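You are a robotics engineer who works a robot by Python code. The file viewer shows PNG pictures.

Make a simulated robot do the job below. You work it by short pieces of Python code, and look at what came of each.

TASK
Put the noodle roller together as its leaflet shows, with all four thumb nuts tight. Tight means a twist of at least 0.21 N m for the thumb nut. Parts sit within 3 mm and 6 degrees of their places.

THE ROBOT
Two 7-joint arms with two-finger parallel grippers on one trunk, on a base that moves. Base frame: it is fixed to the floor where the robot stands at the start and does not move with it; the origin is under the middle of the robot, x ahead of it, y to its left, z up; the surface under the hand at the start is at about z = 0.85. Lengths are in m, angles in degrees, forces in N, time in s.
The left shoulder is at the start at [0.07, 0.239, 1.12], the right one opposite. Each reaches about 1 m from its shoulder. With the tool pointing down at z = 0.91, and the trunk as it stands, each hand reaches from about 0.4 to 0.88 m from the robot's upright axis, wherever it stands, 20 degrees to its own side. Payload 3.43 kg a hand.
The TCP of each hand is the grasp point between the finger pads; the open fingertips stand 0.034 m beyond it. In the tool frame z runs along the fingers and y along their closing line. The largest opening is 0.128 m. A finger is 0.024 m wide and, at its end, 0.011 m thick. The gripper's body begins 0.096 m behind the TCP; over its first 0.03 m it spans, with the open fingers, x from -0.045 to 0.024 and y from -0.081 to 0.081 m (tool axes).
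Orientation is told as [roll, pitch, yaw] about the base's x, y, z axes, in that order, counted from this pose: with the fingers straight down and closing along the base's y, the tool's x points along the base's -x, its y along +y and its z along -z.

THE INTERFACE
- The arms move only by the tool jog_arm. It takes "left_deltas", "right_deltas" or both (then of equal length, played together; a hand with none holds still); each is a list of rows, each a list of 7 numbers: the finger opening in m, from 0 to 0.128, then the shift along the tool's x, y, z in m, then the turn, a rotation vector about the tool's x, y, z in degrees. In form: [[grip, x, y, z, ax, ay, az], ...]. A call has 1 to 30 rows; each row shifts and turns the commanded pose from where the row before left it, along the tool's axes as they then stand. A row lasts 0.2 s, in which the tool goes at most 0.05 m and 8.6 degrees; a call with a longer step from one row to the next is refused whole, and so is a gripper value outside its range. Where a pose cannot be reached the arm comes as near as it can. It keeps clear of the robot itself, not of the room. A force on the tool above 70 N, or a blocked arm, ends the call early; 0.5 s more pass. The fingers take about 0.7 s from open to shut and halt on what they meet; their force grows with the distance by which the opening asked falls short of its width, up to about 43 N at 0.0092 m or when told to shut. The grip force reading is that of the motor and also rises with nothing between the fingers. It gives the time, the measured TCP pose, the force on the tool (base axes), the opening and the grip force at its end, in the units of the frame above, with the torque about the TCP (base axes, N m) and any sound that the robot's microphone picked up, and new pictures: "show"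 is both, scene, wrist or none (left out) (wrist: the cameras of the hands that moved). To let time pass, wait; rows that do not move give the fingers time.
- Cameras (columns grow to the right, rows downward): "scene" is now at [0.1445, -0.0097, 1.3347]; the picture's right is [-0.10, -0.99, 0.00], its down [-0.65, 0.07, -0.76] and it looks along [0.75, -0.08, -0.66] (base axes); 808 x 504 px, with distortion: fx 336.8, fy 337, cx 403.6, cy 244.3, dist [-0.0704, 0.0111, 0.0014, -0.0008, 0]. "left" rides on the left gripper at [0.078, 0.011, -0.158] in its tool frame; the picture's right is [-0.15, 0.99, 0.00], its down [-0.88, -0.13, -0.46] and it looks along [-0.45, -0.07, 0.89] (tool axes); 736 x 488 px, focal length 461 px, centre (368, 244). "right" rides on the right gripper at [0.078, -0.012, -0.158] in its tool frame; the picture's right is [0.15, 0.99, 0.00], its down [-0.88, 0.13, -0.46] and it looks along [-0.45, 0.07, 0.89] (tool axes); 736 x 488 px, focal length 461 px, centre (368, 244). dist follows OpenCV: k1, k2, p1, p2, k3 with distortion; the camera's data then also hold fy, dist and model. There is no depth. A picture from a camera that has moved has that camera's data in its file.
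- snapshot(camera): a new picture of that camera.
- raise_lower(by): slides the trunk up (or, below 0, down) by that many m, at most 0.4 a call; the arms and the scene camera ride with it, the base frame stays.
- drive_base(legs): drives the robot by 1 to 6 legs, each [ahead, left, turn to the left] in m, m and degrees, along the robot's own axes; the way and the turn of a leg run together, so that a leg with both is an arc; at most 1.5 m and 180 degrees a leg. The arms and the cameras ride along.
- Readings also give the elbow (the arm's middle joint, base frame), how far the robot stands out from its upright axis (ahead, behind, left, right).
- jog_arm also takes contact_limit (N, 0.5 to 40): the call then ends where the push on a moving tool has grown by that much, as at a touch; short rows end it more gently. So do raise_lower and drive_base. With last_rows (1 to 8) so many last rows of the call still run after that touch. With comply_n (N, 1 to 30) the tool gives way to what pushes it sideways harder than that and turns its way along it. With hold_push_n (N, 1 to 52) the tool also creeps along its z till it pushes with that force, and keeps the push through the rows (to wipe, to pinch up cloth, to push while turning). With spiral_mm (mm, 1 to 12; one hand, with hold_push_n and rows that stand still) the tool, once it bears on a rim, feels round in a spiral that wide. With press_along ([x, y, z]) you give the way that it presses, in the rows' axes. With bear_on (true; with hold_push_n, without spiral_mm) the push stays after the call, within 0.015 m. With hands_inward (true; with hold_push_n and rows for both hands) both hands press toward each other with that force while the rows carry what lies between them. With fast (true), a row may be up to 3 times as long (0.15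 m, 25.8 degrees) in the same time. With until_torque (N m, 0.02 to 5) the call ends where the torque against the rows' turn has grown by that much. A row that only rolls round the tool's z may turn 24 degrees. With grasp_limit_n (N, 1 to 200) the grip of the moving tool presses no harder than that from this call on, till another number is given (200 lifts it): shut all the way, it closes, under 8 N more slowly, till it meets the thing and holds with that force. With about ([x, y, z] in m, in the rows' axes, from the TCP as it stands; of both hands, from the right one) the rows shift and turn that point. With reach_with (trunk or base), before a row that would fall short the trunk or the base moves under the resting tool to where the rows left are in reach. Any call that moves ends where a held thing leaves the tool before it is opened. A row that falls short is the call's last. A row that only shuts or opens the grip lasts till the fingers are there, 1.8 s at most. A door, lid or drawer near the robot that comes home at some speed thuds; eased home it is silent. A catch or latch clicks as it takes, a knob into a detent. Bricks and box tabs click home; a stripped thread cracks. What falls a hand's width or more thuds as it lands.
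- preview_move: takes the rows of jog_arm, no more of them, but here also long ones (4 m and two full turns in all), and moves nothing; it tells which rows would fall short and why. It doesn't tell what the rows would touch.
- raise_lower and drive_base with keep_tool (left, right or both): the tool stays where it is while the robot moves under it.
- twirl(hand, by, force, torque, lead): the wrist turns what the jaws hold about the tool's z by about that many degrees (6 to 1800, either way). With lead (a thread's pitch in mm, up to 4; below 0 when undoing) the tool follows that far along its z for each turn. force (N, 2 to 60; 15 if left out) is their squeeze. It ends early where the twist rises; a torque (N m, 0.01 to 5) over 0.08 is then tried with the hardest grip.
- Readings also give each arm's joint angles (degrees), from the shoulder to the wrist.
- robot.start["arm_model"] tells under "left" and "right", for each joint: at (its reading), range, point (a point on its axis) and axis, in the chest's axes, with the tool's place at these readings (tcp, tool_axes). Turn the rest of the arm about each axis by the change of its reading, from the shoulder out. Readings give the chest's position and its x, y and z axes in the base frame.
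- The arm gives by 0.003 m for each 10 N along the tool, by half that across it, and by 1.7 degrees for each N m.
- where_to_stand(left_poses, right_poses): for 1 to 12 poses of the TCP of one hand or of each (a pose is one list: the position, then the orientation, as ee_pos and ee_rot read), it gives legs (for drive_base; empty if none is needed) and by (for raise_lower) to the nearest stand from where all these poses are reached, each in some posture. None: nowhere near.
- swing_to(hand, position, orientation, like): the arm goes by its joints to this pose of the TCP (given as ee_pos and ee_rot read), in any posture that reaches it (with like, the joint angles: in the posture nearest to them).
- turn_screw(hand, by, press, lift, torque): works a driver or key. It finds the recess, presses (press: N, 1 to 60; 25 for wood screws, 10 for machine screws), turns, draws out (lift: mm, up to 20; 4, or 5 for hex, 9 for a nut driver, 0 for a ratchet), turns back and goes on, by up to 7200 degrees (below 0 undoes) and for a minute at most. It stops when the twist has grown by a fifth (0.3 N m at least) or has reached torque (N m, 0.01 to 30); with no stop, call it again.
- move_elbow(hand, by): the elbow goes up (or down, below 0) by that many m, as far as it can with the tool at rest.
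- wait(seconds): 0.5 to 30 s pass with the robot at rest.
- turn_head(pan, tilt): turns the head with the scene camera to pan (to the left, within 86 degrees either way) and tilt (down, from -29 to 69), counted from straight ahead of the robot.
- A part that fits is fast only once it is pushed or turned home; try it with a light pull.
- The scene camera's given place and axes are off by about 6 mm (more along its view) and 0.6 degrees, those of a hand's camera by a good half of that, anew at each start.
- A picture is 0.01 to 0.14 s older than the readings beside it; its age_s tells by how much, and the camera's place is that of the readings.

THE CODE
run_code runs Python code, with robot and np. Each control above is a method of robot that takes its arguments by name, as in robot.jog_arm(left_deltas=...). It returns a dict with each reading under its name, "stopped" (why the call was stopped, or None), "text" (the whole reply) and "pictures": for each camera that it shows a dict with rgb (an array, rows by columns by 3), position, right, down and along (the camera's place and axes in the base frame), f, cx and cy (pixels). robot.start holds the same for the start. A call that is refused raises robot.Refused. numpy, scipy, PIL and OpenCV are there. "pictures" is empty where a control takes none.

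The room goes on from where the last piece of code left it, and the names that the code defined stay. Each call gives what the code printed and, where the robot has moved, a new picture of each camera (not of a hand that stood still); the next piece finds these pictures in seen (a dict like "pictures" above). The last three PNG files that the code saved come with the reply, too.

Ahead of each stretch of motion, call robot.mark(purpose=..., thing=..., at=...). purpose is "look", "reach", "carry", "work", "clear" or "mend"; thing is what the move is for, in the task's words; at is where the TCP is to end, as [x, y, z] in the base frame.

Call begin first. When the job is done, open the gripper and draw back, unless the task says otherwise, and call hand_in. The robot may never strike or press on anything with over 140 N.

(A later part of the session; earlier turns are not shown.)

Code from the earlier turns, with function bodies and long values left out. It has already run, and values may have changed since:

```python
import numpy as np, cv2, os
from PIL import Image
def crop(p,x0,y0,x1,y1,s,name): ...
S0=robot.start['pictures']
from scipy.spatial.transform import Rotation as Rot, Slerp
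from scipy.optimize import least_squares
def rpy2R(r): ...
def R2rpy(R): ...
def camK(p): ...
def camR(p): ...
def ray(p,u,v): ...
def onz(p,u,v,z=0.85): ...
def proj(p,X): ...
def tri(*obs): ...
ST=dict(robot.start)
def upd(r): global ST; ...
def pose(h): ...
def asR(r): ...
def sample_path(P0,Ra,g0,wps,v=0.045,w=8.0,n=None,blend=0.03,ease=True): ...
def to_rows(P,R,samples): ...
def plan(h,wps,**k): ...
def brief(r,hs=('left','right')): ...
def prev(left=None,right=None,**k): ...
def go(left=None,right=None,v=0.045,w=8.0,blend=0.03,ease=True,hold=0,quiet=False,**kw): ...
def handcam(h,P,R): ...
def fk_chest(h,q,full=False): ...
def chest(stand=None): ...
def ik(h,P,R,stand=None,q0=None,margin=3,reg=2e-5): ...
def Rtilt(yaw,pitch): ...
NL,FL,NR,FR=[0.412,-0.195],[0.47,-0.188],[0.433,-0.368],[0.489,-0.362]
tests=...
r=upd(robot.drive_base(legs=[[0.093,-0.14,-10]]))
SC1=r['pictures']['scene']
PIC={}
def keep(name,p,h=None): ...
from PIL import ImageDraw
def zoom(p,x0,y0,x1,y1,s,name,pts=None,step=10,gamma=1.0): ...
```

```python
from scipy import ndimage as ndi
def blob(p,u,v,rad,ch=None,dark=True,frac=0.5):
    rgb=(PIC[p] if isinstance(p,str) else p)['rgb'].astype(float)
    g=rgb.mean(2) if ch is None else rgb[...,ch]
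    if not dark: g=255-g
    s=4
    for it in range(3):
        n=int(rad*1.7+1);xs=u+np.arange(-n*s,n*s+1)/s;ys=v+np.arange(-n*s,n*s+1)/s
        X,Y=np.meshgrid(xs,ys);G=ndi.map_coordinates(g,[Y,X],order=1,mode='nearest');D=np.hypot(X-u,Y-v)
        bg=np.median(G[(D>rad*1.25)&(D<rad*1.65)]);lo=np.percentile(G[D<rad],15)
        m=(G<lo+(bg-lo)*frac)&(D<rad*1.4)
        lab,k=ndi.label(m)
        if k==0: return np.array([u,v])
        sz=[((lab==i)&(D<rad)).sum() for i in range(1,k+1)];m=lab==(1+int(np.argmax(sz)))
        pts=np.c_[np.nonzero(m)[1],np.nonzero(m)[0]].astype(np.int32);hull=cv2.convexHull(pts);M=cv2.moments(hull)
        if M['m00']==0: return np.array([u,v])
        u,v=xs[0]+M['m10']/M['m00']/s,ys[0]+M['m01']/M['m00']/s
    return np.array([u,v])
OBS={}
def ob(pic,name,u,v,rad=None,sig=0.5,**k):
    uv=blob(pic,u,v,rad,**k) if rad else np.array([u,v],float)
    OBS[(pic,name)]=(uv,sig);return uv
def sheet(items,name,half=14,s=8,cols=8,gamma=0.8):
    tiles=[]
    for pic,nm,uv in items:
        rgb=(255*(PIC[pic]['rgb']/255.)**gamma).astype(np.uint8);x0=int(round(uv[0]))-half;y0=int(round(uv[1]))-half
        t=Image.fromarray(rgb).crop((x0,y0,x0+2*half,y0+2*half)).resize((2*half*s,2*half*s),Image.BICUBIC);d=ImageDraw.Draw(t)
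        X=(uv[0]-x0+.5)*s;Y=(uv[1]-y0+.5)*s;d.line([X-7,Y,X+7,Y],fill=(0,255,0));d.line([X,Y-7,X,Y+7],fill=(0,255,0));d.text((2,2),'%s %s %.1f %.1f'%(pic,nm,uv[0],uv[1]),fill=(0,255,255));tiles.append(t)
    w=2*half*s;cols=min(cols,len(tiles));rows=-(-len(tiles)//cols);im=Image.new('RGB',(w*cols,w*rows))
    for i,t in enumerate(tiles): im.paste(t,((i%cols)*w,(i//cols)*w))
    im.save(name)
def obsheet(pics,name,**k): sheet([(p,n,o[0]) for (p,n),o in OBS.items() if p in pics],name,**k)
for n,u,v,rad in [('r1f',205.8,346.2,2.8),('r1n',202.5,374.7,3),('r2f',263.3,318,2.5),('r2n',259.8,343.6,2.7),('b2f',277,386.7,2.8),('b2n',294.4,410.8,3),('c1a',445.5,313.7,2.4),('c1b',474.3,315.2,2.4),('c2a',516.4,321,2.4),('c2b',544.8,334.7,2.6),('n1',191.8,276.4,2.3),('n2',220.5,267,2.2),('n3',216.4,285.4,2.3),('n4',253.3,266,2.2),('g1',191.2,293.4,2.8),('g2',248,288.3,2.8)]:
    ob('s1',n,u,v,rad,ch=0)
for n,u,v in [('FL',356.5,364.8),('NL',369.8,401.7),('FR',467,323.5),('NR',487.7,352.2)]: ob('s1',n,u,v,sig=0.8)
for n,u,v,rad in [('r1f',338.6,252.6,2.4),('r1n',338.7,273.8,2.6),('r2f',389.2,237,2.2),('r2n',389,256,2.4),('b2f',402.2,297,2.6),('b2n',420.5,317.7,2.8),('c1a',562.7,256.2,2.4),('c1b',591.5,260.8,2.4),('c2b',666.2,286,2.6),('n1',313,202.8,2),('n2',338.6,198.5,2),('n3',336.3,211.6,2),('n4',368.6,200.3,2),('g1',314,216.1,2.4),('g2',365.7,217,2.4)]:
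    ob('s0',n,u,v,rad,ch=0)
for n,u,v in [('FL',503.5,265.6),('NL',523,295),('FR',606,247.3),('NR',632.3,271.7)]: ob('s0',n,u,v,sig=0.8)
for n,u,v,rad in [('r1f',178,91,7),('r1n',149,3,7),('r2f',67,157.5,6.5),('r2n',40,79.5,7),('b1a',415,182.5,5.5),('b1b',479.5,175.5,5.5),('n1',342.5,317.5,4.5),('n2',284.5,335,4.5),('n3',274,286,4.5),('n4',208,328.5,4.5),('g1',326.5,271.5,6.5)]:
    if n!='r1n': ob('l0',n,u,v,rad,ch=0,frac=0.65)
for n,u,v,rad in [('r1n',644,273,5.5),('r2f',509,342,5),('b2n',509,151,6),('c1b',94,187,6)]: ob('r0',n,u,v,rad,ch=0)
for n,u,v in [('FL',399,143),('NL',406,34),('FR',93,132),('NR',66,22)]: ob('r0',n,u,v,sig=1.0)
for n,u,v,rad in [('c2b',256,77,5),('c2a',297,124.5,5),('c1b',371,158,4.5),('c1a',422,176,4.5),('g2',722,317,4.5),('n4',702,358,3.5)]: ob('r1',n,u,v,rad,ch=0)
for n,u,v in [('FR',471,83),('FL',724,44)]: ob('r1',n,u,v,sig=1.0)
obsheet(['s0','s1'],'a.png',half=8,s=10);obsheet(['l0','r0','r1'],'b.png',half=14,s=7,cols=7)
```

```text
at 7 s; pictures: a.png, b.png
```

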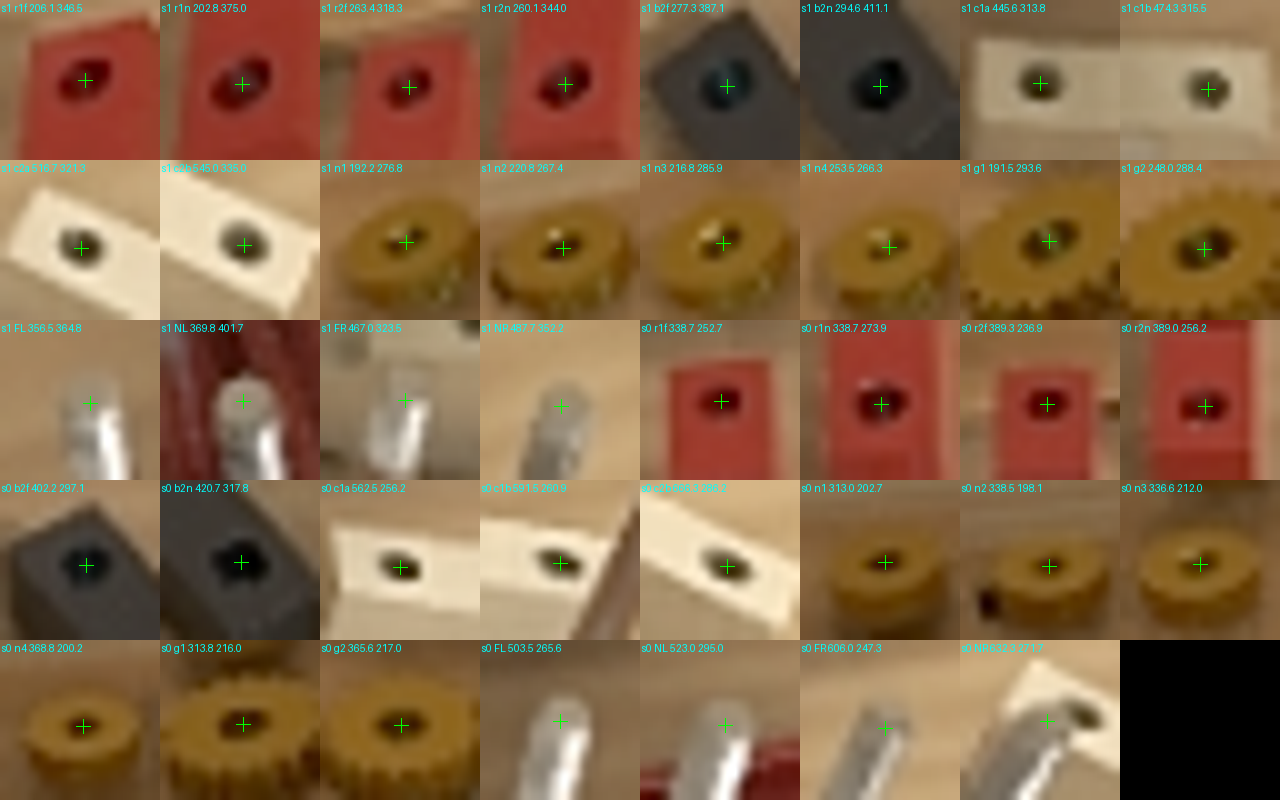

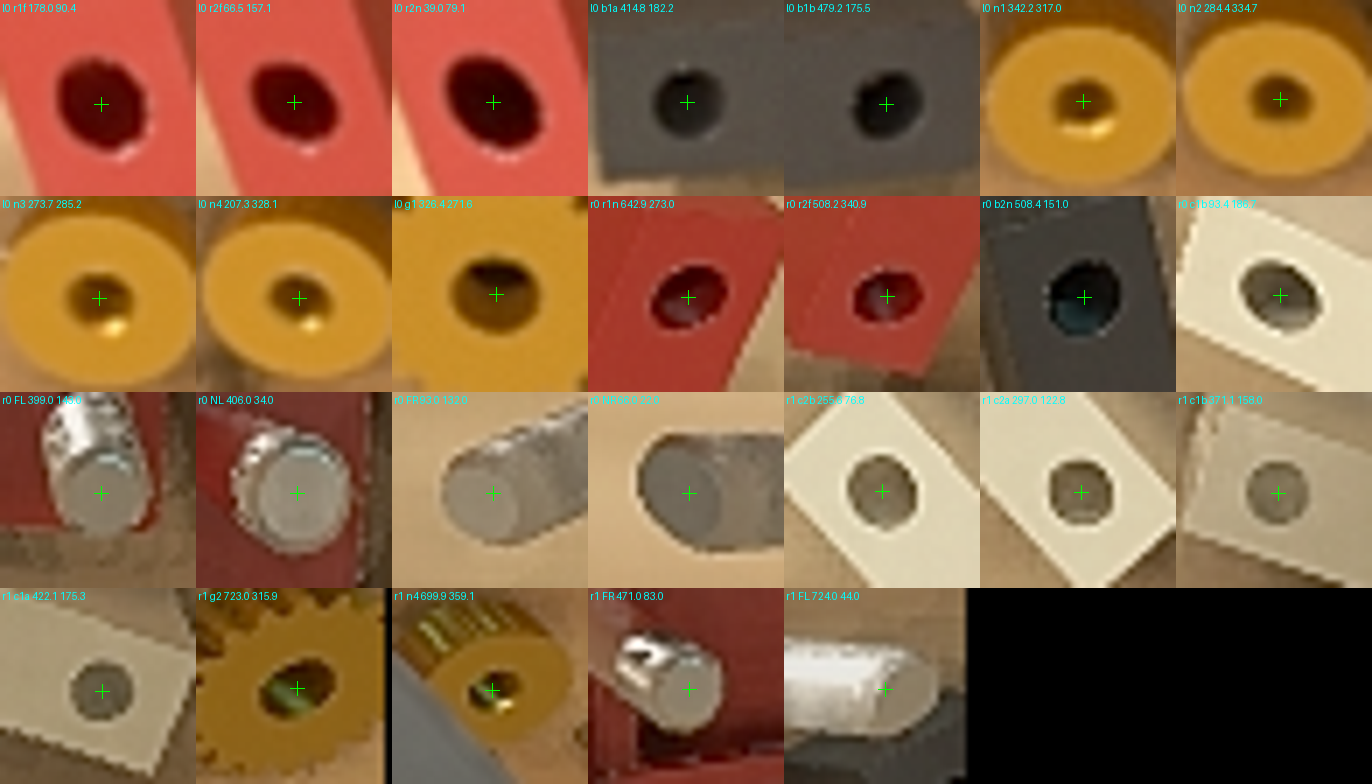

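```python
for p,n,u,v in [('r0','NL',406.5,34),('r0','FR',91.7,132.7),('r0','NR',64.6,22.6),('r1','FR',471.3,83),('r1','FL',726,44.7)]: ob(p,n,u,v,sig=0.7)
OBS[('r1','n4')]=(np.array([700.7,359.2]),1.0)
CAL={c:np.zeros(6) for c in('scene','left','right')}
LM={}
def cal(p,C=None,extra=None):
    p=PIC[p] if isinstance(p,str) else p
    e=(C or CAL)[p['cam']];Rc=camR(p)
    if extra is None: extra=p.get('extra',np.zeros(6))
    e=e+extra
    R2=Rc@Rot.from_rotvec(e[3:]).as_matrix()
    q=dict(p);q['position']=np.array(p['position'])+Rc@e[:3];q['right'],q['down'],q['along']=R2.T;return q
def fproj(q,X):
    Xc=(np.atleast_2d(X)-q['position'])@np.array([q['right'],q['down'],q['along']]).T
    x=Xc[:,0]/Xc[:,2];y=Xc[:,1]/Xc[:,2]
    if 'dist' in q:
        k1,k2,p1,p2,k3=q['dist'];r2=x*x+y*y;k=1+k1*r2+k2*r2*r2+k3*r2**3
        x,y=x*k+2*p1*x*y+p2*(r2+2*x*x),y*k+p1*(r2+2*y*y)+2*p2*x*y
    return np.c_[q['f']*x+q['cx'],q.get('fy',q['f'])*y+q['cy']]
CONS=[]   # functions of LM dict -> residual list
def BA(verbose=True,show=None):
    names=sorted({n for p,n in OBS});pics=sorted({p for p,n in OBS});cams=['scene','left','right']
    X0=[]
    for n in names:
        o=[(cal(p),*OBS[(p,m)][0]) for p,m in OBS if m==n]
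        X0.append(LM[n] if n in LM else (tri(*o)[0] if len(o)>1 else onz(o[0][0],o[0][1],o[0][2],0.87)))
    x0=np.r_[np.concatenate([CAL[c] for c in cams]),np.zeros(6*len(pics)),np.ravel(X0)]
    sg={'scene':np.r_[.004,.004,.007,np.ones(3)*np.radians(.5)],'left':np.r_[np.ones(3)*.003,np.ones(3)*np.radians(.35)],'right':np.r_[np.ones(3)*.003,np.ones(3)*np.radians(.35)]}
    sx=np.r_[np.ones(3)*.0002,np.ones(3)*np.radians(.04)]
    byp={p:[(names.index(n),)+OBS[(p,n)] for q,n in OBS if q==p] for p in pics}
    byp={p:(np.array([a[0] for a in v]),np.array([a[1] for a in v]),np.array([a[2] for a in v])) for p,v in byp.items()}
    k0=18+6*len(pics)
    def f(x):
        C={c:x[6*i:6*i+6] for i,c in enumerate(cams)};X=x[k0:].reshape(-1,3);res=[]
        for j,p in enumerate(pics):
            ex=x[18+6*j:24+6*j];idx,uv,s=byp[p]
            res.append(((fproj(cal(p,C,ex),X[idx])-uv)/s[:,None]).ravel());res.append(ex/sx)
        for c in cams: res.append(C[c]/sg[c])
        L=dict(zip(names,X))
        for cn in CONS: res.append(np.atleast_1d(cn(L)))
        res.append((X[:,2]-0.88)/0.3)
        return np.concatenate(res)
    s=least_squares(f,x0,loss='soft_l1',f_scale=1.5,x_scale=1e-3,max_nfev=40);x=s.x
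    cov=np.linalg.inv(s.jac.T@s.jac);sd=np.sqrt(np.diag(cov))
    for i,c in enumerate(cams):
        CAL[c]=x[6*i:6*i+6];print(c,'mm',(CAL[c][:3]*1e3).round(1),'deg',np.degrees(CAL[c][3:]).round(2),'sd',(sd[6*i:6*i+3]*1e3).round(1),np.degrees(sd[6*i+3:6*i+6]).round(2))
    for j,p in enumerate(pics): PIC[p]['extra']=x[18+6*j:24+6*j]
    for i,n in enumerate(names):
        LM[n]=x[k0+3*i:k0+3*i+3]
        if verbose and (show is None or n in show): print(n,LM[n],(sd[k0+3*i:k0+3*i+3]*1e3).round(1),{p:round(float(np.linalg.norm(fproj(cal(p),LM[n])[0]-OBS[(p,m)][0])),1) for p,m in OBS if m==n})
    print('cost',s.cost,len(OBS))
def samez(*ns): return lambda L:[(L[n][2]-L[ns[0]][2])/0.0002 for n in ns[1:] if n in L]
PAIRS=[('r1f','r1n'),('r2f','r2n'),('b2f','b2n'),('b1a','b1b'),('c1a','c1b'),('c2a','c2b'),('FR','NR')]
def samed(L):
    d0=np.linalg.norm(L['FL']-L['NL']);return [(np.linalg.norm(L[a]-L[b])-d0)/0.0002 for a,b in PAIRS]
def rect(L): return np.r_[(L['FL']-L['NL']-L['FR']+L['NR'])[:2]/0.0001,(L['FL']-L['NL'])@(L['FL']-L['FR'])/0.175/0.0001]
CONS[:]=[samez('FL','NL','FR','NR'),samez('r1f','r1n','r2f','r2n'),samez('b1a','b1b','b2f','b2n'),samez('c1a','c1b','c2a','c2b'),samez('n1','n2','n3','n4'),samez('g1','g2'),samed,rect]
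BA()
print(np.linalg.norm(LM['FL']-LM['NL']),np.linalg.norm(LM['FL']-LM['FR']))
```

```text
scene mm [ 0.8 -1.1  2.7] deg [0.11 0.09 0.44] sd [2.2 2.7 2.8] [0.2  0.17 0.15]
left mm [ 3.1 -4.9  5.8] deg [0.15 0.1  0.06] sd [3.  3.4 3.5] [0.29 0.29 0.22]
right mm [ 0.9 -2.6  2.8] deg [ 0.02  0.11 -0.17] sd [2.2 2.5 2.9] [0.23 0.15 0.16]
FL [ 0.4658 -0.1873  1.0016] [2.9 2.2 3.1] {'s1': 0.6, 's0': 0.6, 'r0': 0.4, 'r1': 0.7}
FR [ 0.4863 -0.3591  1.0016] [3.  2.4 3.1] {'s1': 1.5, 's0': 0.6, 'r0': 0.2, 'r1': 1.1}
NL [ 0.4102 -0.1939  1.0016] [2.8 2.2 3.1] {'s1': 0.4, 's0': 0.6, 'r0': 0.6}
NR [ 0.4307 -0.3658  1.0017] [2.8 2.3 3.1] {'s1': 0.5, 's0': 0.8, 'r0': 0.8}
b1a [0.7353 0.2227 0.8669] [4.  3.2 3.6] {'l0': 0.2}
b1b [0.7374 0.2787 0.8668] [4.1 3.3 3.7] {'l0': 0.2}
b2f [ 0.5408 -0.0497  0.8668] [3.4 2.5 3.6] {'s1': 0.7, 's0': 0.3}
b2n [ 0.4919 -0.0769  0.8648] [3.2 2.4 3.6] {'s1': 0.2, 's0': 0.5, 'r0': 0.7}
c1a [ 0.5941 -0.3783  0.8802] [3.5 2.5 3.4] {'s1': 0.2, 's0': 0.3, 'r1': 0.5}
c1b [ 0.5741 -0.4307  0.8802] [3.4 2.5 3.4] {'s1': 0.1, 's0': 0.4, 'r0': 0.1, 'r1': 0.2}
c2a [ 0.5361 -0.5038  0.8802] [3.4 2.6 3.4] {'s1': 0.1, 'r1': 0.4}
c2b [ 0.4922 -0.5386  0.8803] [3.3 2.6 3.4] {'s1': 0.2, 's0': 0.5, 'r1': 0.4}
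g1 [0.8149 0.1301 0.8622] [4.3 3.1 3.8] {'s1': 1.4, 's0': 1.0, 'l0': 0.7}
g2 [0.798  0.0105 0.8621] [4.2 3.1 3.8] {'s1': 0.4, 's0': 0.6, 'r1': 0.6}
n1 [0.8646 0.1368 0.8695] [4.6 3.1 3.9] {'s1': 0.1, 's0': 0.2, 'l0': 0.3}
n2 [0.8776 0.0745 0.8695] [4.6 3.1 3.9] {'s1': 0.2, 's0': 0.2, 'l0': 0.3}
n3 [0.8182 0.0775 0.8695] [4.3 3.  3.9] {'s1': 0.5, 's0': 0.4, 'l0': 0.3}
n4 [ 0.8589 -0.0015  0.8695] [4.5 3.  3.9] {'s1': 0.2, 's0': 0.3, 'l0': 0.5, 'r1': 2.3}
r1f [0.628  0.0611 0.9071] [3.5 2.6 3.3] {'s1': 0.3, 's0': 0.1, 'l0': 0.1}
r1n [0.5721 0.0594 0.9063] [3.4 2.6 3.3] {'s1': 0.3, 's0': 0.2, 'r0': 0.1}
r2f [ 0.6626 -0.0381  0.9071] [3.6 2.6 3.3] {'s1': 0.2, 's0': 0.2, 'l0': 0.2, 'r0': 0.6}
r2n [ 0.6068 -0.0328  0.9071] [3.5 2.5 3.3] {'s1': 0.1, 's0': 0.2, 'l0': 0.2}
cost 59.152073744451506 65
0.056004520779489635 0.173031927461289
at 7 s; pictures: none, as the robot has not moved
```

```python
s1=cal('s1')
a=onz(s1,305.5,219.5,0.862);b=onz(s1,343.8,210.5,0.862);c=onz(s1,311.5,243,0.862);d=onz(s1,353,227,0.862);print(a,b,c,d,np.linalg.norm(a-b))
print('crank',onz(s1,386,230,0.862),onz(s1,363.5,225,0.862),onz(s1,368,214,0.862))
wp=[([0.86,-0.10,1.08],[0,-18,5],0.09),([0.905,-0.185,1.00],[0,-10,4],0.128)]
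r=prev(left=wp)
if 'every row' in r['text']:
    robot.mark(purpose='reach',thing='tray',at=[0.905,-0.185,1.0])
    r=go(left=wp)
```

```text
[ 1.0221 -0.1335  0.862 ] [ 1.0338 -0.243   0.862 ] [ 0.9142 -0.1411  0.862 ] [ 0.9491 -0.2548  0.862 ] 0.11015922915800933
crank [ 0.9104 -0.3368  0.862 ] [ 0.9495 -0.2837  0.862 ] [ 0.9963 -0.3061  0.862 ]
every row is in reach
t 10.2 stopped: None
  left [0.9044, -0.1852, 0.9999] [0.5, -10.0, 3.6] F [0.5, 0.9, 0.3] T [-0.01, 0.01, 0.01] open 0.128 gf 0.1 q [91.1, 11.2, -86.3, 51.6, -100.2, 87.9, -125.8]
   left joints allow a turn about the tool's z of : [40.0, -300.0]
at 10 s; pictures: scene, left
```

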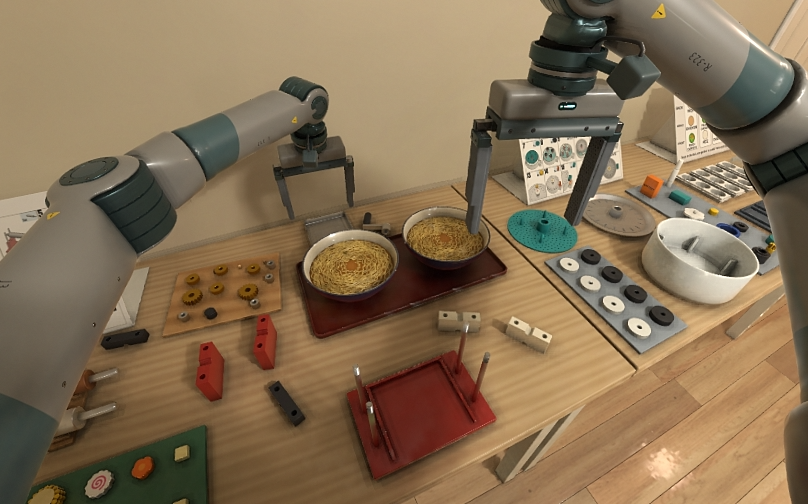

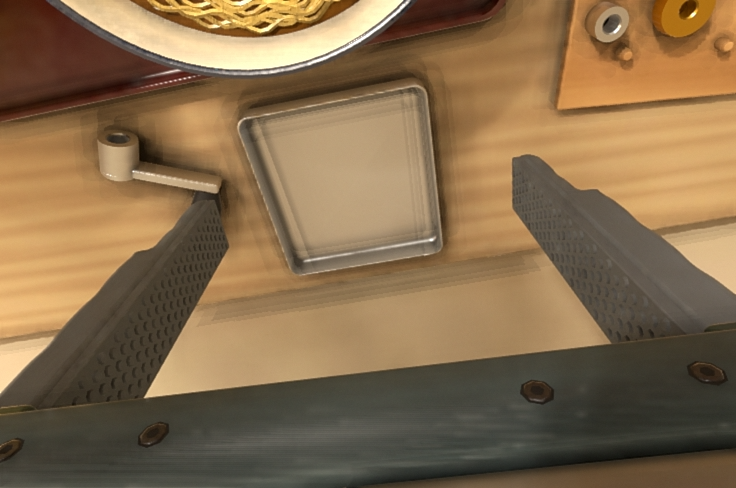

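```python
keep('l2',seen['left'],'left');keep('s2',seen['scene'])
zoom('l2',220,60,460,290,5,'a.png');zoom('l2',80,110,240,220,7,'b.png');zoom('l2',560,0,736,110,6,'c.png')
```

```text
at 10 s; pictures: a.png, b.png, c.png
```

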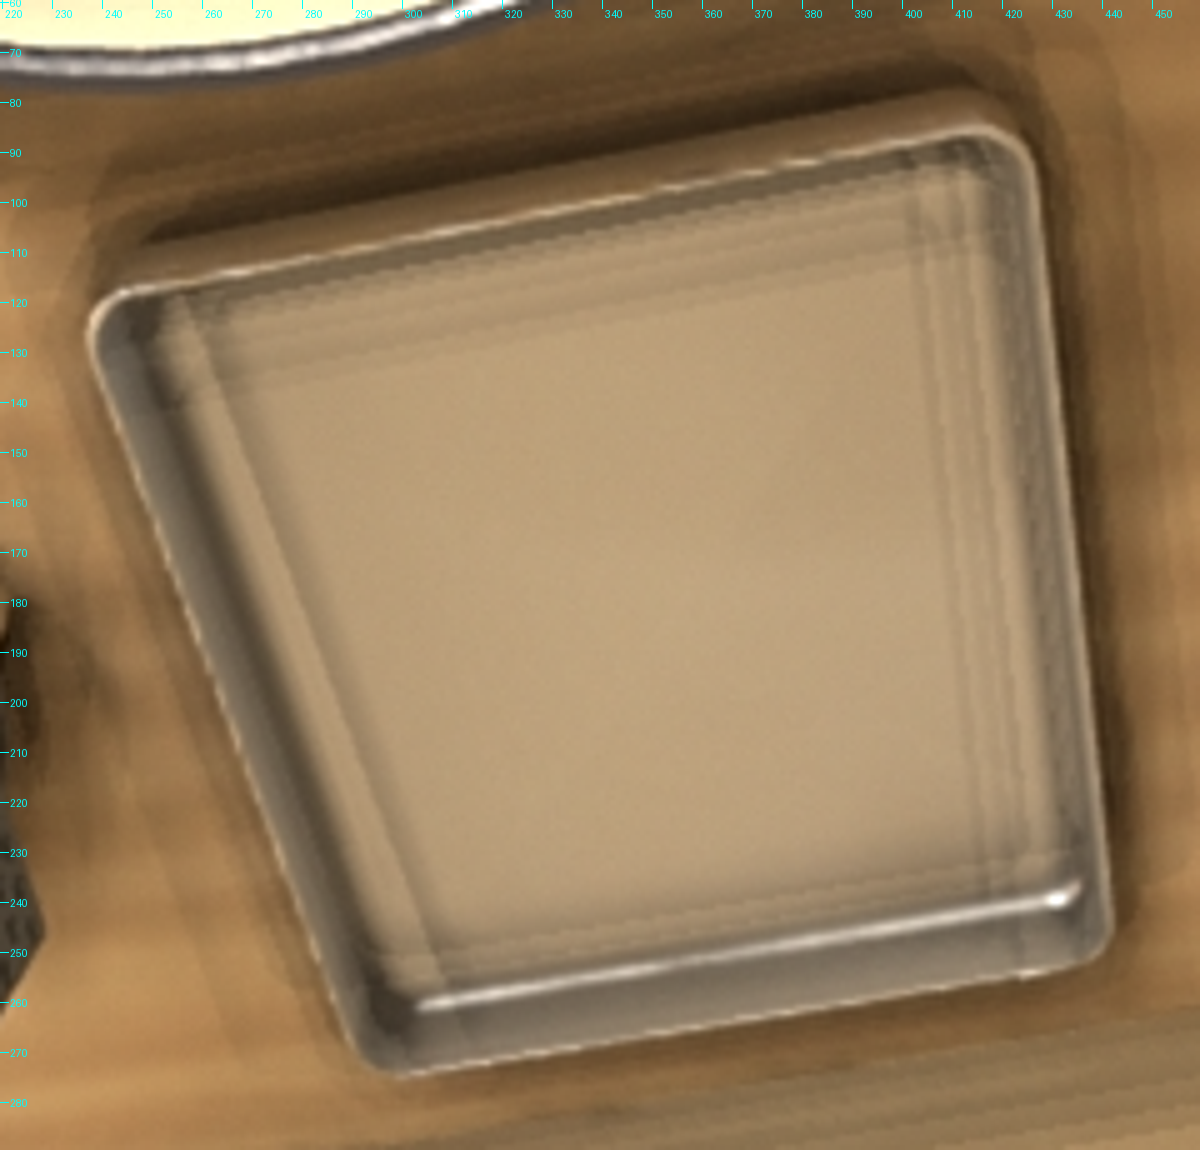

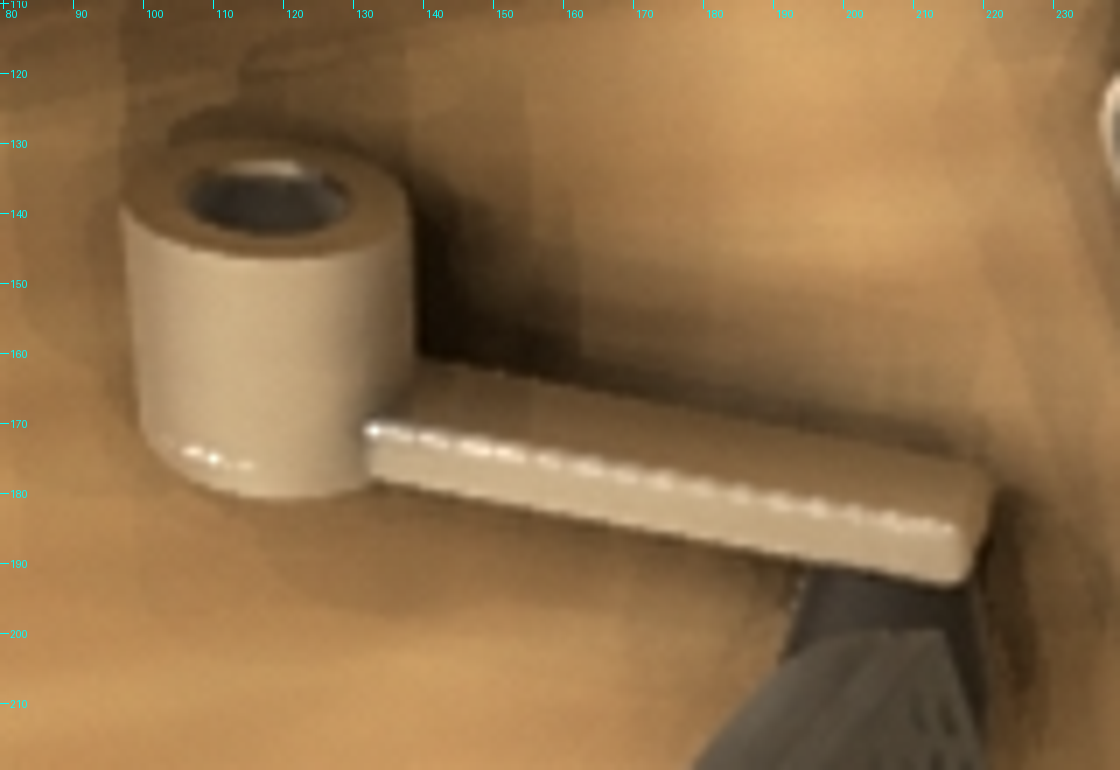

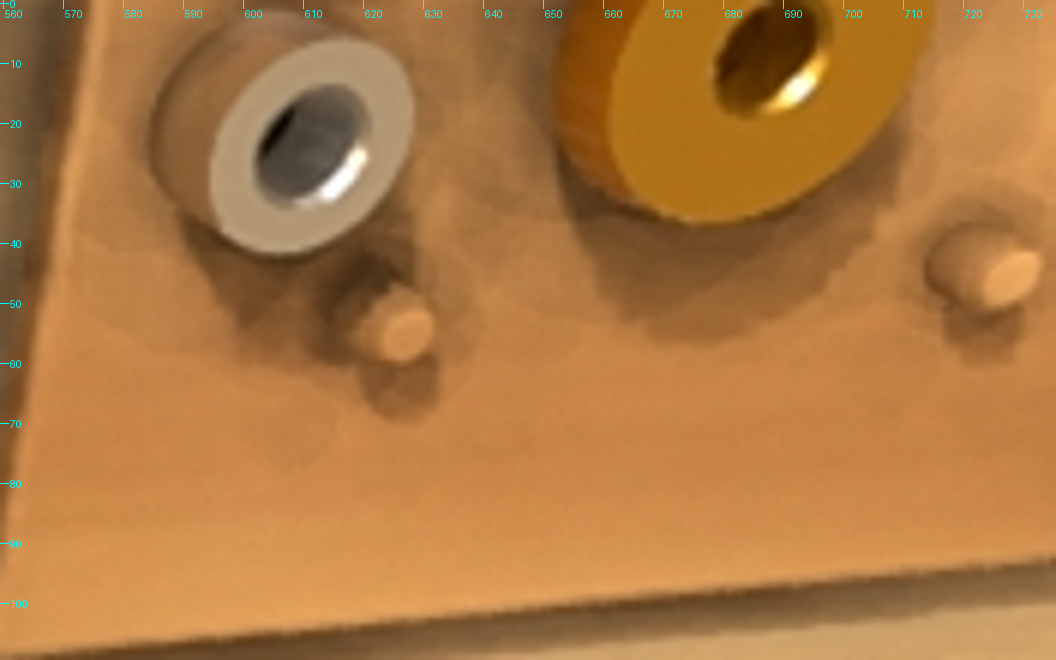

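```python
def tool2w(p,X): p=PIC[p];return np.atleast_2d(X)@p['R'].T+p['P']
tips=np.array([[x,y,0.034] for y in(-0.064,0.064) for x in(0.012,-0.012)])
for nm in('l2','r1'):
    print(nm,proj(PIC[nm],tool2w(nm,tips)),proj(cal(nm),tool2w(nm,tips)))
a=Image.new('RGB',(1440,1440))
for i,(nm,x0,y0) in enumerate([('l2',170,185),('l2',490,140),('r1',160,140),('r1',480,185)]):
    zoom(nm,x0,y0,x0+80,y0+80,9,'t.png',pts=proj(PIC[nm],tool2w(nm,tips)),gamma=0.8);a.paste(Image.open('t.png'),((i%2)*720,(i//2)*720))
a.save('a.png');os.remove('t.png')
```

```text
l2 [[223.1463 197.7508]
 [237.8116 244.901 ]
 [512.4316 157.3642]
 [512.5978 208.5938]] [[210.9576 209.0904]
 [226.6328 257.0384]
 [508.4435 167.7219]
 [508.8658 219.8768]]
r1 [[227.998  158.5293]
 [227.5466 209.8037]
 [517.7528 199.4368]
 [502.7982 246.691 ]] [[223.7314 161.946 ]
 [223.3233 213.7238]
 [517.5612 204.2585]
 [502.2326 251.8227]]
at 10 s; pictures: a.png
```

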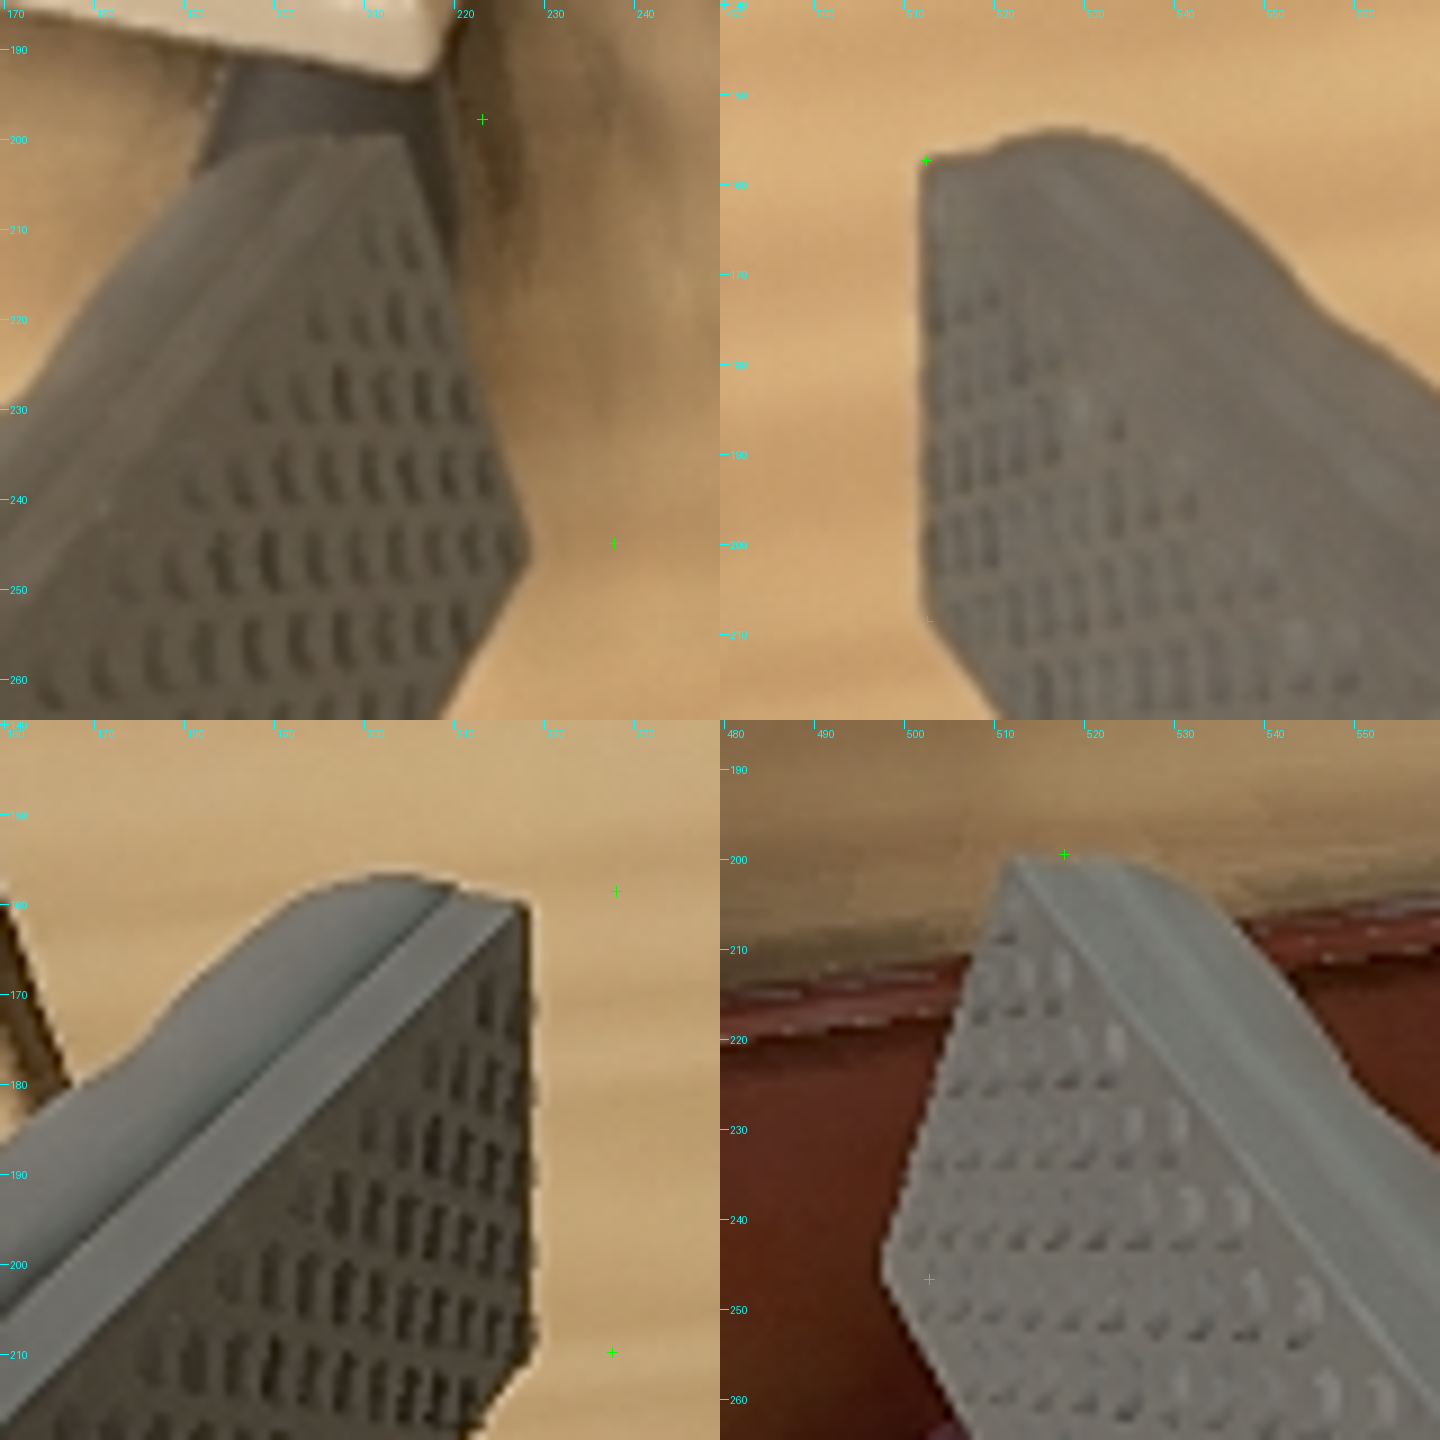

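```python
def mount(h):
    Rs=[];ts=[]
    for p in PIC.values():
        if p['cam']==h: Rs.append(p['R'].T@camR(p));ts.append(p['R'].T@(p['position']-p['P']))
    return Rot.from_matrix(np.array(Rs)).mean().as_matrix(),np.mean(ts,0),np.std(ts,0)
MNT={h:mount(h) for h in('left','right')};print(MNT)
def toolcam(h,C=None):
    Rm,t,_=MNT[h];return cal(dict(cam=h,position=t,right=Rm[:,0],down=Rm[:,1],along=Rm[:,2],f=460.8,cx=368.,cy=244.),C,np.zeros(6))
TIP=[('left',0.128,1,-1,214.3,200),('left',0.128,-1,-1,228.8,246.7),('left',0.128,1,1,511.8,157.2),('left',0.128,-1,1,511.9,207.8),
     ('right',0.128,1,-1,218.3,160),('right',0.128,-1,-1,218.6,210.8),('right',0.128,1,1,511.5,199.7),('right',0.128,-1,1,497.3,245.7)]
FG=np.array([0.012,0.0,0.034])
def BA(verbose=True,show=None):
    global FG
    names=sorted({n for p,n in OBS});pics=sorted({p for p,n in OBS});cams=['scene','left','right']
    X0=[]
    for n in names:
        o=[(cal(p),*OBS[(p,m)][0]) for p,m in OBS if m==n]
        X0.append(LM[n] if n in LM else (tri(*o)[0] if len(o)>1 else onz(o[0][0],o[0][1],o[0][2],0.87)))
    x0=np.r_[np.concatenate([CAL[c] for c in cams]),np.zeros(6*len(pics)),np.ravel(X0),FG]
    sg={'scene':np.r_[.004,.004,.007,np.ones(3)*np.radians(.5)],'left':np.r_[.0025,.0025,.004,np.ones(3)*np.radians(.35)],'right':np.r_[.0025,.0025,.004,np.ones(3)*np.radians(.35)]}
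    sx=np.r_[np.ones(3)*.0003,np.ones(3)*np.radians(.06)]
    byp={p:[(names.index(n),)+OBS[(p,n)] for q,n in OBS if q==p] for p in pics}
    byp={p:(np.array([a[0] for a in v]),np.array([a[1] for a in v]),np.array([a[2] for a in v])) for p,v in byp.items()}
    k0=18+6*len(pics);base={p:(np.array(PIC[p]['position'],float),camR(PIC[p])) for p in pics}
    def tipres(C,fg):
        tc={h:toolcam(h,C) for h in('left','right')}
        return np.concatenate([fproj(tc[h],[sx_*fg[0],sy*(g/2+fg[1]),fg[2]])[0]-[u,v] for h,g,sx_,sy,u,v in TIP])
    def f(x):
        C={c:x[6*i:6*i+6] for i,c in enumerate(cams)};X=x[k0:-3].reshape(-1,3);res=[]
        for j,p in enumerate(pics):
            ex=x[18+6*j:24+6*j];idx,uv,s=byp[p];e=C[PIC[p]['cam']]+ex;o,Rc=base[p];R2=Rc@cv2.Rodrigues(e[3:].copy())[0]
            q={k:PIC[p][k] for k in('f','fy','cx','cy','dist') if k in PIC[p]};q['position']=o+Rc@e[:3];q['right'],q['down'],q['along']=R2.T
            res.append(((fproj(q,X[idx])-uv)/s[:,None]).ravel());res.append(ex/sx)
        for c in cams: res.append(C[c]/sg[c])
        L=dict(zip(names,X))
        for cn in CONS: res.append(np.atleast_1d(cn(L)))
        res.append((X[:,2]-0.88)/0.3)
        res.append(tipres(C,x[-3:])/0.5);res.append((x[-3:]-[0.012,0,0.034])/0.0005)
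        return np.concatenate(res)
    s=least_squares(f,x0,loss='soft_l1',f_scale=2,x_scale=1e-3,max_nfev=25);x=s.x
    cov=np.linalg.inv(s.jac.T@s.jac);sd=np.sqrt(np.diag(cov));FG=x[-3:]
    for i,c in enumerate(cams):
        CAL[c]=x[6*i:6*i+6];print(c,'mm',(CAL[c][:3]*1e3).round(1),'deg',np.degrees(CAL[c][3:]).round(2),'sd',(sd[6*i:6*i+3]*1e3).round(1),np.degrees(sd[6*i+3:6*i+6]).round(2))
    print('FG',FG,tipres(CAL,FG).round(1))
    for j,p in enumerate(pics): PIC[p]['extra']=x[18+6*j:24+6*j]
    for i,n in enumerate(names):
        LM[n]=x[k0+3*i:k0+3*i+3]
        if verbose and (show is None or n in show): print(n,LM[n],(sd[k0+3*i:k0+3*i+3]*1e3).round(1),{p:round(float(np.linalg.norm(fproj(cal(p),LM[n])[0]-OBS[(p,m)][0])),1) for p,m in OBS if m==n})
    print('cost',s.cost,len(OBS))
ob('l2','s1',611.3,23.8,sig=0.6);ob('l2','n4',688.3,8.8,sig=0.7)
for p,n,u,v in [('s1','s1',270.7,261.5),('s1','s2',269,275),('s1','s3',254.3,300),('s1','s4',183.2,313),('s0','s1',384.8,198.6),('s0','s2',384.7,208.6),('s0','s3',373.1,227.2),('s0','s4',308.6,230),('l0','s4',323.2,219.7)]: ob(p,n,u,v,sig=0.6)
CONS.append(samez('s1','s2','s3','s4'))
BA()
def fitline(pts):
    pts=np.array(pts)[:,:2];c=pts.mean(0);d=np.linalg.svd(pts-c)[2][0];return c,d
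def isect(l1,l2):
    t=np.linalg.solve(np.c_[l1[1],-l2[1]],l2[0]-l1[0]);return l1[0]+t[0]*l1[1]
l2=cal('l2')
for z in(0.862,0.866):
    E={k:fitline([onz(l2,u,v,z) for u,v in pts]) for k,pts in dict(near=[(260,114.3),(400,86.8)],left=[(427.8,100),(442.2,240)],far=[(310,273.8),(425,255)],right=[(240,139),(287,262)]).items()}
    Cs=np.array([isect(E[a],E[b]) for a,b in[('near','left'),('left','far'),('far','right'),('right','near')]]);print(z,Cs,Cs.mean(0),[np.linalg.norm(Cs[i]-Cs[i-1]).round(4) for i in range(4)],[np.degrees(np.arctan(l[1][1]/l[1][0])).round(1) for l in E.values()])
```

```text
{'left': (array([[-0.1462, -0.8804, -0.4512],
       [ 0.9893, -0.1295, -0.0679],
       [ 0.0014, -0.4563,  0.8898]]), array([ 0.0767,  0.011 , -0.1583]), array([0.0013, 0.0005, 0.0004])), 'right': (array([[ 0.146 , -0.8796, -0.4527],
       [ 0.9893,  0.1304,  0.0658],
       [ 0.0012, -0.4574,  0.8892]]), array([ 0.0782, -0.0133, -0.1584]), array([0.0007, 0.0006, 0.0004]))}
scene mm [-2.4 -4.9  3.8] deg [0.15 0.31 0.87] sd [1.1 1.7 1.5] [0.15 0.1  0.1 ]
left mm [ 1.  -1.7  3.8] deg [-0.14  0.38  0.18] sd [0.8 0.8 1.5] [0.19 0.21 0.08]
right mm [3.3 0.5 1.4] deg [0.13 0.07 0.31] sd [0.4 0.6 1.5] [0.14 0.1  0.08]
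FG [0.0117 0.0004 0.0339] [-0.2 -0.3  0.4 -0.1 -0.1  0.   0.   0.3  0.1  0.1 -0.  -0.6 -0.   0.2  0.1  0.3]
FL [ 0.4679 -0.1851  1.0063] [0.7 0.5 1.7] {'s1': 0.6, 's0': 0.4, 'r0': 0.2, 'r1': 0.4}
FR [ 0.4866 -0.3558  1.0062] [0.8 0.5 1.7] {'s1': 1.4, 's0': 0.8, 'r0': 0.4, 'r1': 0.4}
NL [ 0.4124 -0.1912  1.0063] [0.7 0.5 1.7] {'s1': 0.7, 's0': 0.1, 'r0': 0.5}
NR [ 0.4311 -0.3619  1.0063] [0.8 0.5 1.7] {'s1': 0.4, 's0': 0.4, 'r0': 0.7}
b1a [0.7401 0.2226 0.8693] [1.2 0.9 2. ] {'l0': 0.1}
b1b [0.7422 0.2784 0.8693] [1.2 0.9 2. ] {'l0': 0.1}
b2f [ 0.545  -0.0491  0.8693] [1.2 0.8 2. ] {'s1': 0.1, 's0': 0.1}
b2n [ 0.4954 -0.0749  0.8693] [1.  0.7 2. ] {'s1': 0.2, 's0': 0.1, 'r0': 0.1}
c1a [ 0.5932 -0.3753  0.8862] [1.1 0.6 2. ] {'s1': 0.1, 's0': 0.1, 'r1': 0.1}
c1b [ 0.5728 -0.4272  0.8861] [1.1 0.6 2. ] {'s1': 0.1, 's0': 0.1, 'r0': 0.3, 'r1': 0.3}
c2a [ 0.5348 -0.4992  0.8862] [1.1 0.8 2. ] {'s1': 0.1, 'r1': 0.1}
c2b [ 0.4908 -0.5336  0.8862] [1.  0.8 2. ] {'s1': 0.1, 's0': 0.1, 'r1': 0.1}
g1 [0.8173 0.1297 0.87  ] [1.3 0.9 1.9] {'s1': 0.1, 's0': 0.2, 'l0': 0.1}
g2 [0.7967 0.0076 0.8699] [1.5 1.1 1.9] {'s1': 0.1, 's0': 0.2, 'r1': 0.1}
n1 [0.8708 0.1359 0.872 ] [1.3 0.9 1.7] {'s1': 0.1, 's0': 0.3, 'l0': 0.1}
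n2 [0.8838 0.0733 0.872 ] [1.3 0.9 1.7] {'s1': 0.0, 's0': 0.1, 'l0': 0.0}
n3 [0.8236 0.0765 0.872 ] [1.1 0.9 1.7] {'s1': 0.2, 's0': 0.1, 'l0': 0.1}
n4 [ 0.864  -0.0024  0.872 ] [1.  0.9 1.7] {'s1': 0.1, 's0': 0.1, 'l0': 0.2, 'r1': 0.3, 'l2': 0.1}
r1f [0.6318 0.0609 0.9112] [0.9 0.6 1.6] {'s1': 0.0, 's0': 0.1, 'l0': 0.1}
r1n [0.576  0.0597 0.9112] [0.9 0.9 1.6] {'s1': 0.1, 's0': 0.1, 'r0': 0.1}
r2f [ 0.6661 -0.0378  0.9112] [0.9 0.7 1.6] {'s1': 0.1, 's0': 0.0, 'l0': 0.0, 'r0': 0.1}
r2n [ 0.6106 -0.0323  0.9112] [0.9 0.7 1.6] {'s1': 0.2, 's0': 0.1, 'l0': 0.0}
s1 [ 0.8682 -0.0424  0.8717] [1.1 0.9 1.9] {'l2': 0.0, 's1': 0.3, 's0': 0.3}
s2 [ 0.8233 -0.0387  0.8717] [2.2 1.2 1.9] {'s1': 0.2, 's0': 0.2}
s3 [ 0.755  -0.0076  0.8716] [2.  1.1 1.9] {'s1': 0.4, 's0': 0.5}
s4 [0.7625 0.1371 0.8717] [1.2 0.9 1.9] {'s1': 0.2, 's0': 0.1, 'l0': 0.0}
cost 15.883022970069302 76
0.862 [[ 0.8936 -0.1423]
 [ 1.0254 -0.1289]
 [ 1.0373 -0.2481]
 [ 0.9061 -0.2621]] [ 0.9656 -0.1953] [np.float64(0.1205), np.float64(0.1325), np.float64(0.1197), np.float64(0.132)] [np.float64(-84.0), np.float64(5.8), np.float64(-84.3), np.float64(6.1)]
0.866 [[ 0.8923 -0.1428]
 [ 1.0221 -0.1297]
 [ 1.0339 -0.2471]
 [ 0.9046 -0.2609]] [ 0.9632 -0.1951] [np.float64(0.1187), np.float64(0.1306), np.float64(0.118), np.float64(0.1301)] [np.float64(-84.0), np.float64(5.8), np.float64(-84.3), np.float64(6.1)]
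at 10 s; pictures: none, as the robot has not moved
```

```python
zoom('r0',140,0,430,160,4.5,'a.png',gamma=0.7);zoom('r1',410,0,660,120,5,'b.png',gamma=0.7);zoom('l0',10,30,150,190,6,'c.png',gamma=0.8)
```

```text
at 10 s; pictures: a.png, b.png, c.png
```

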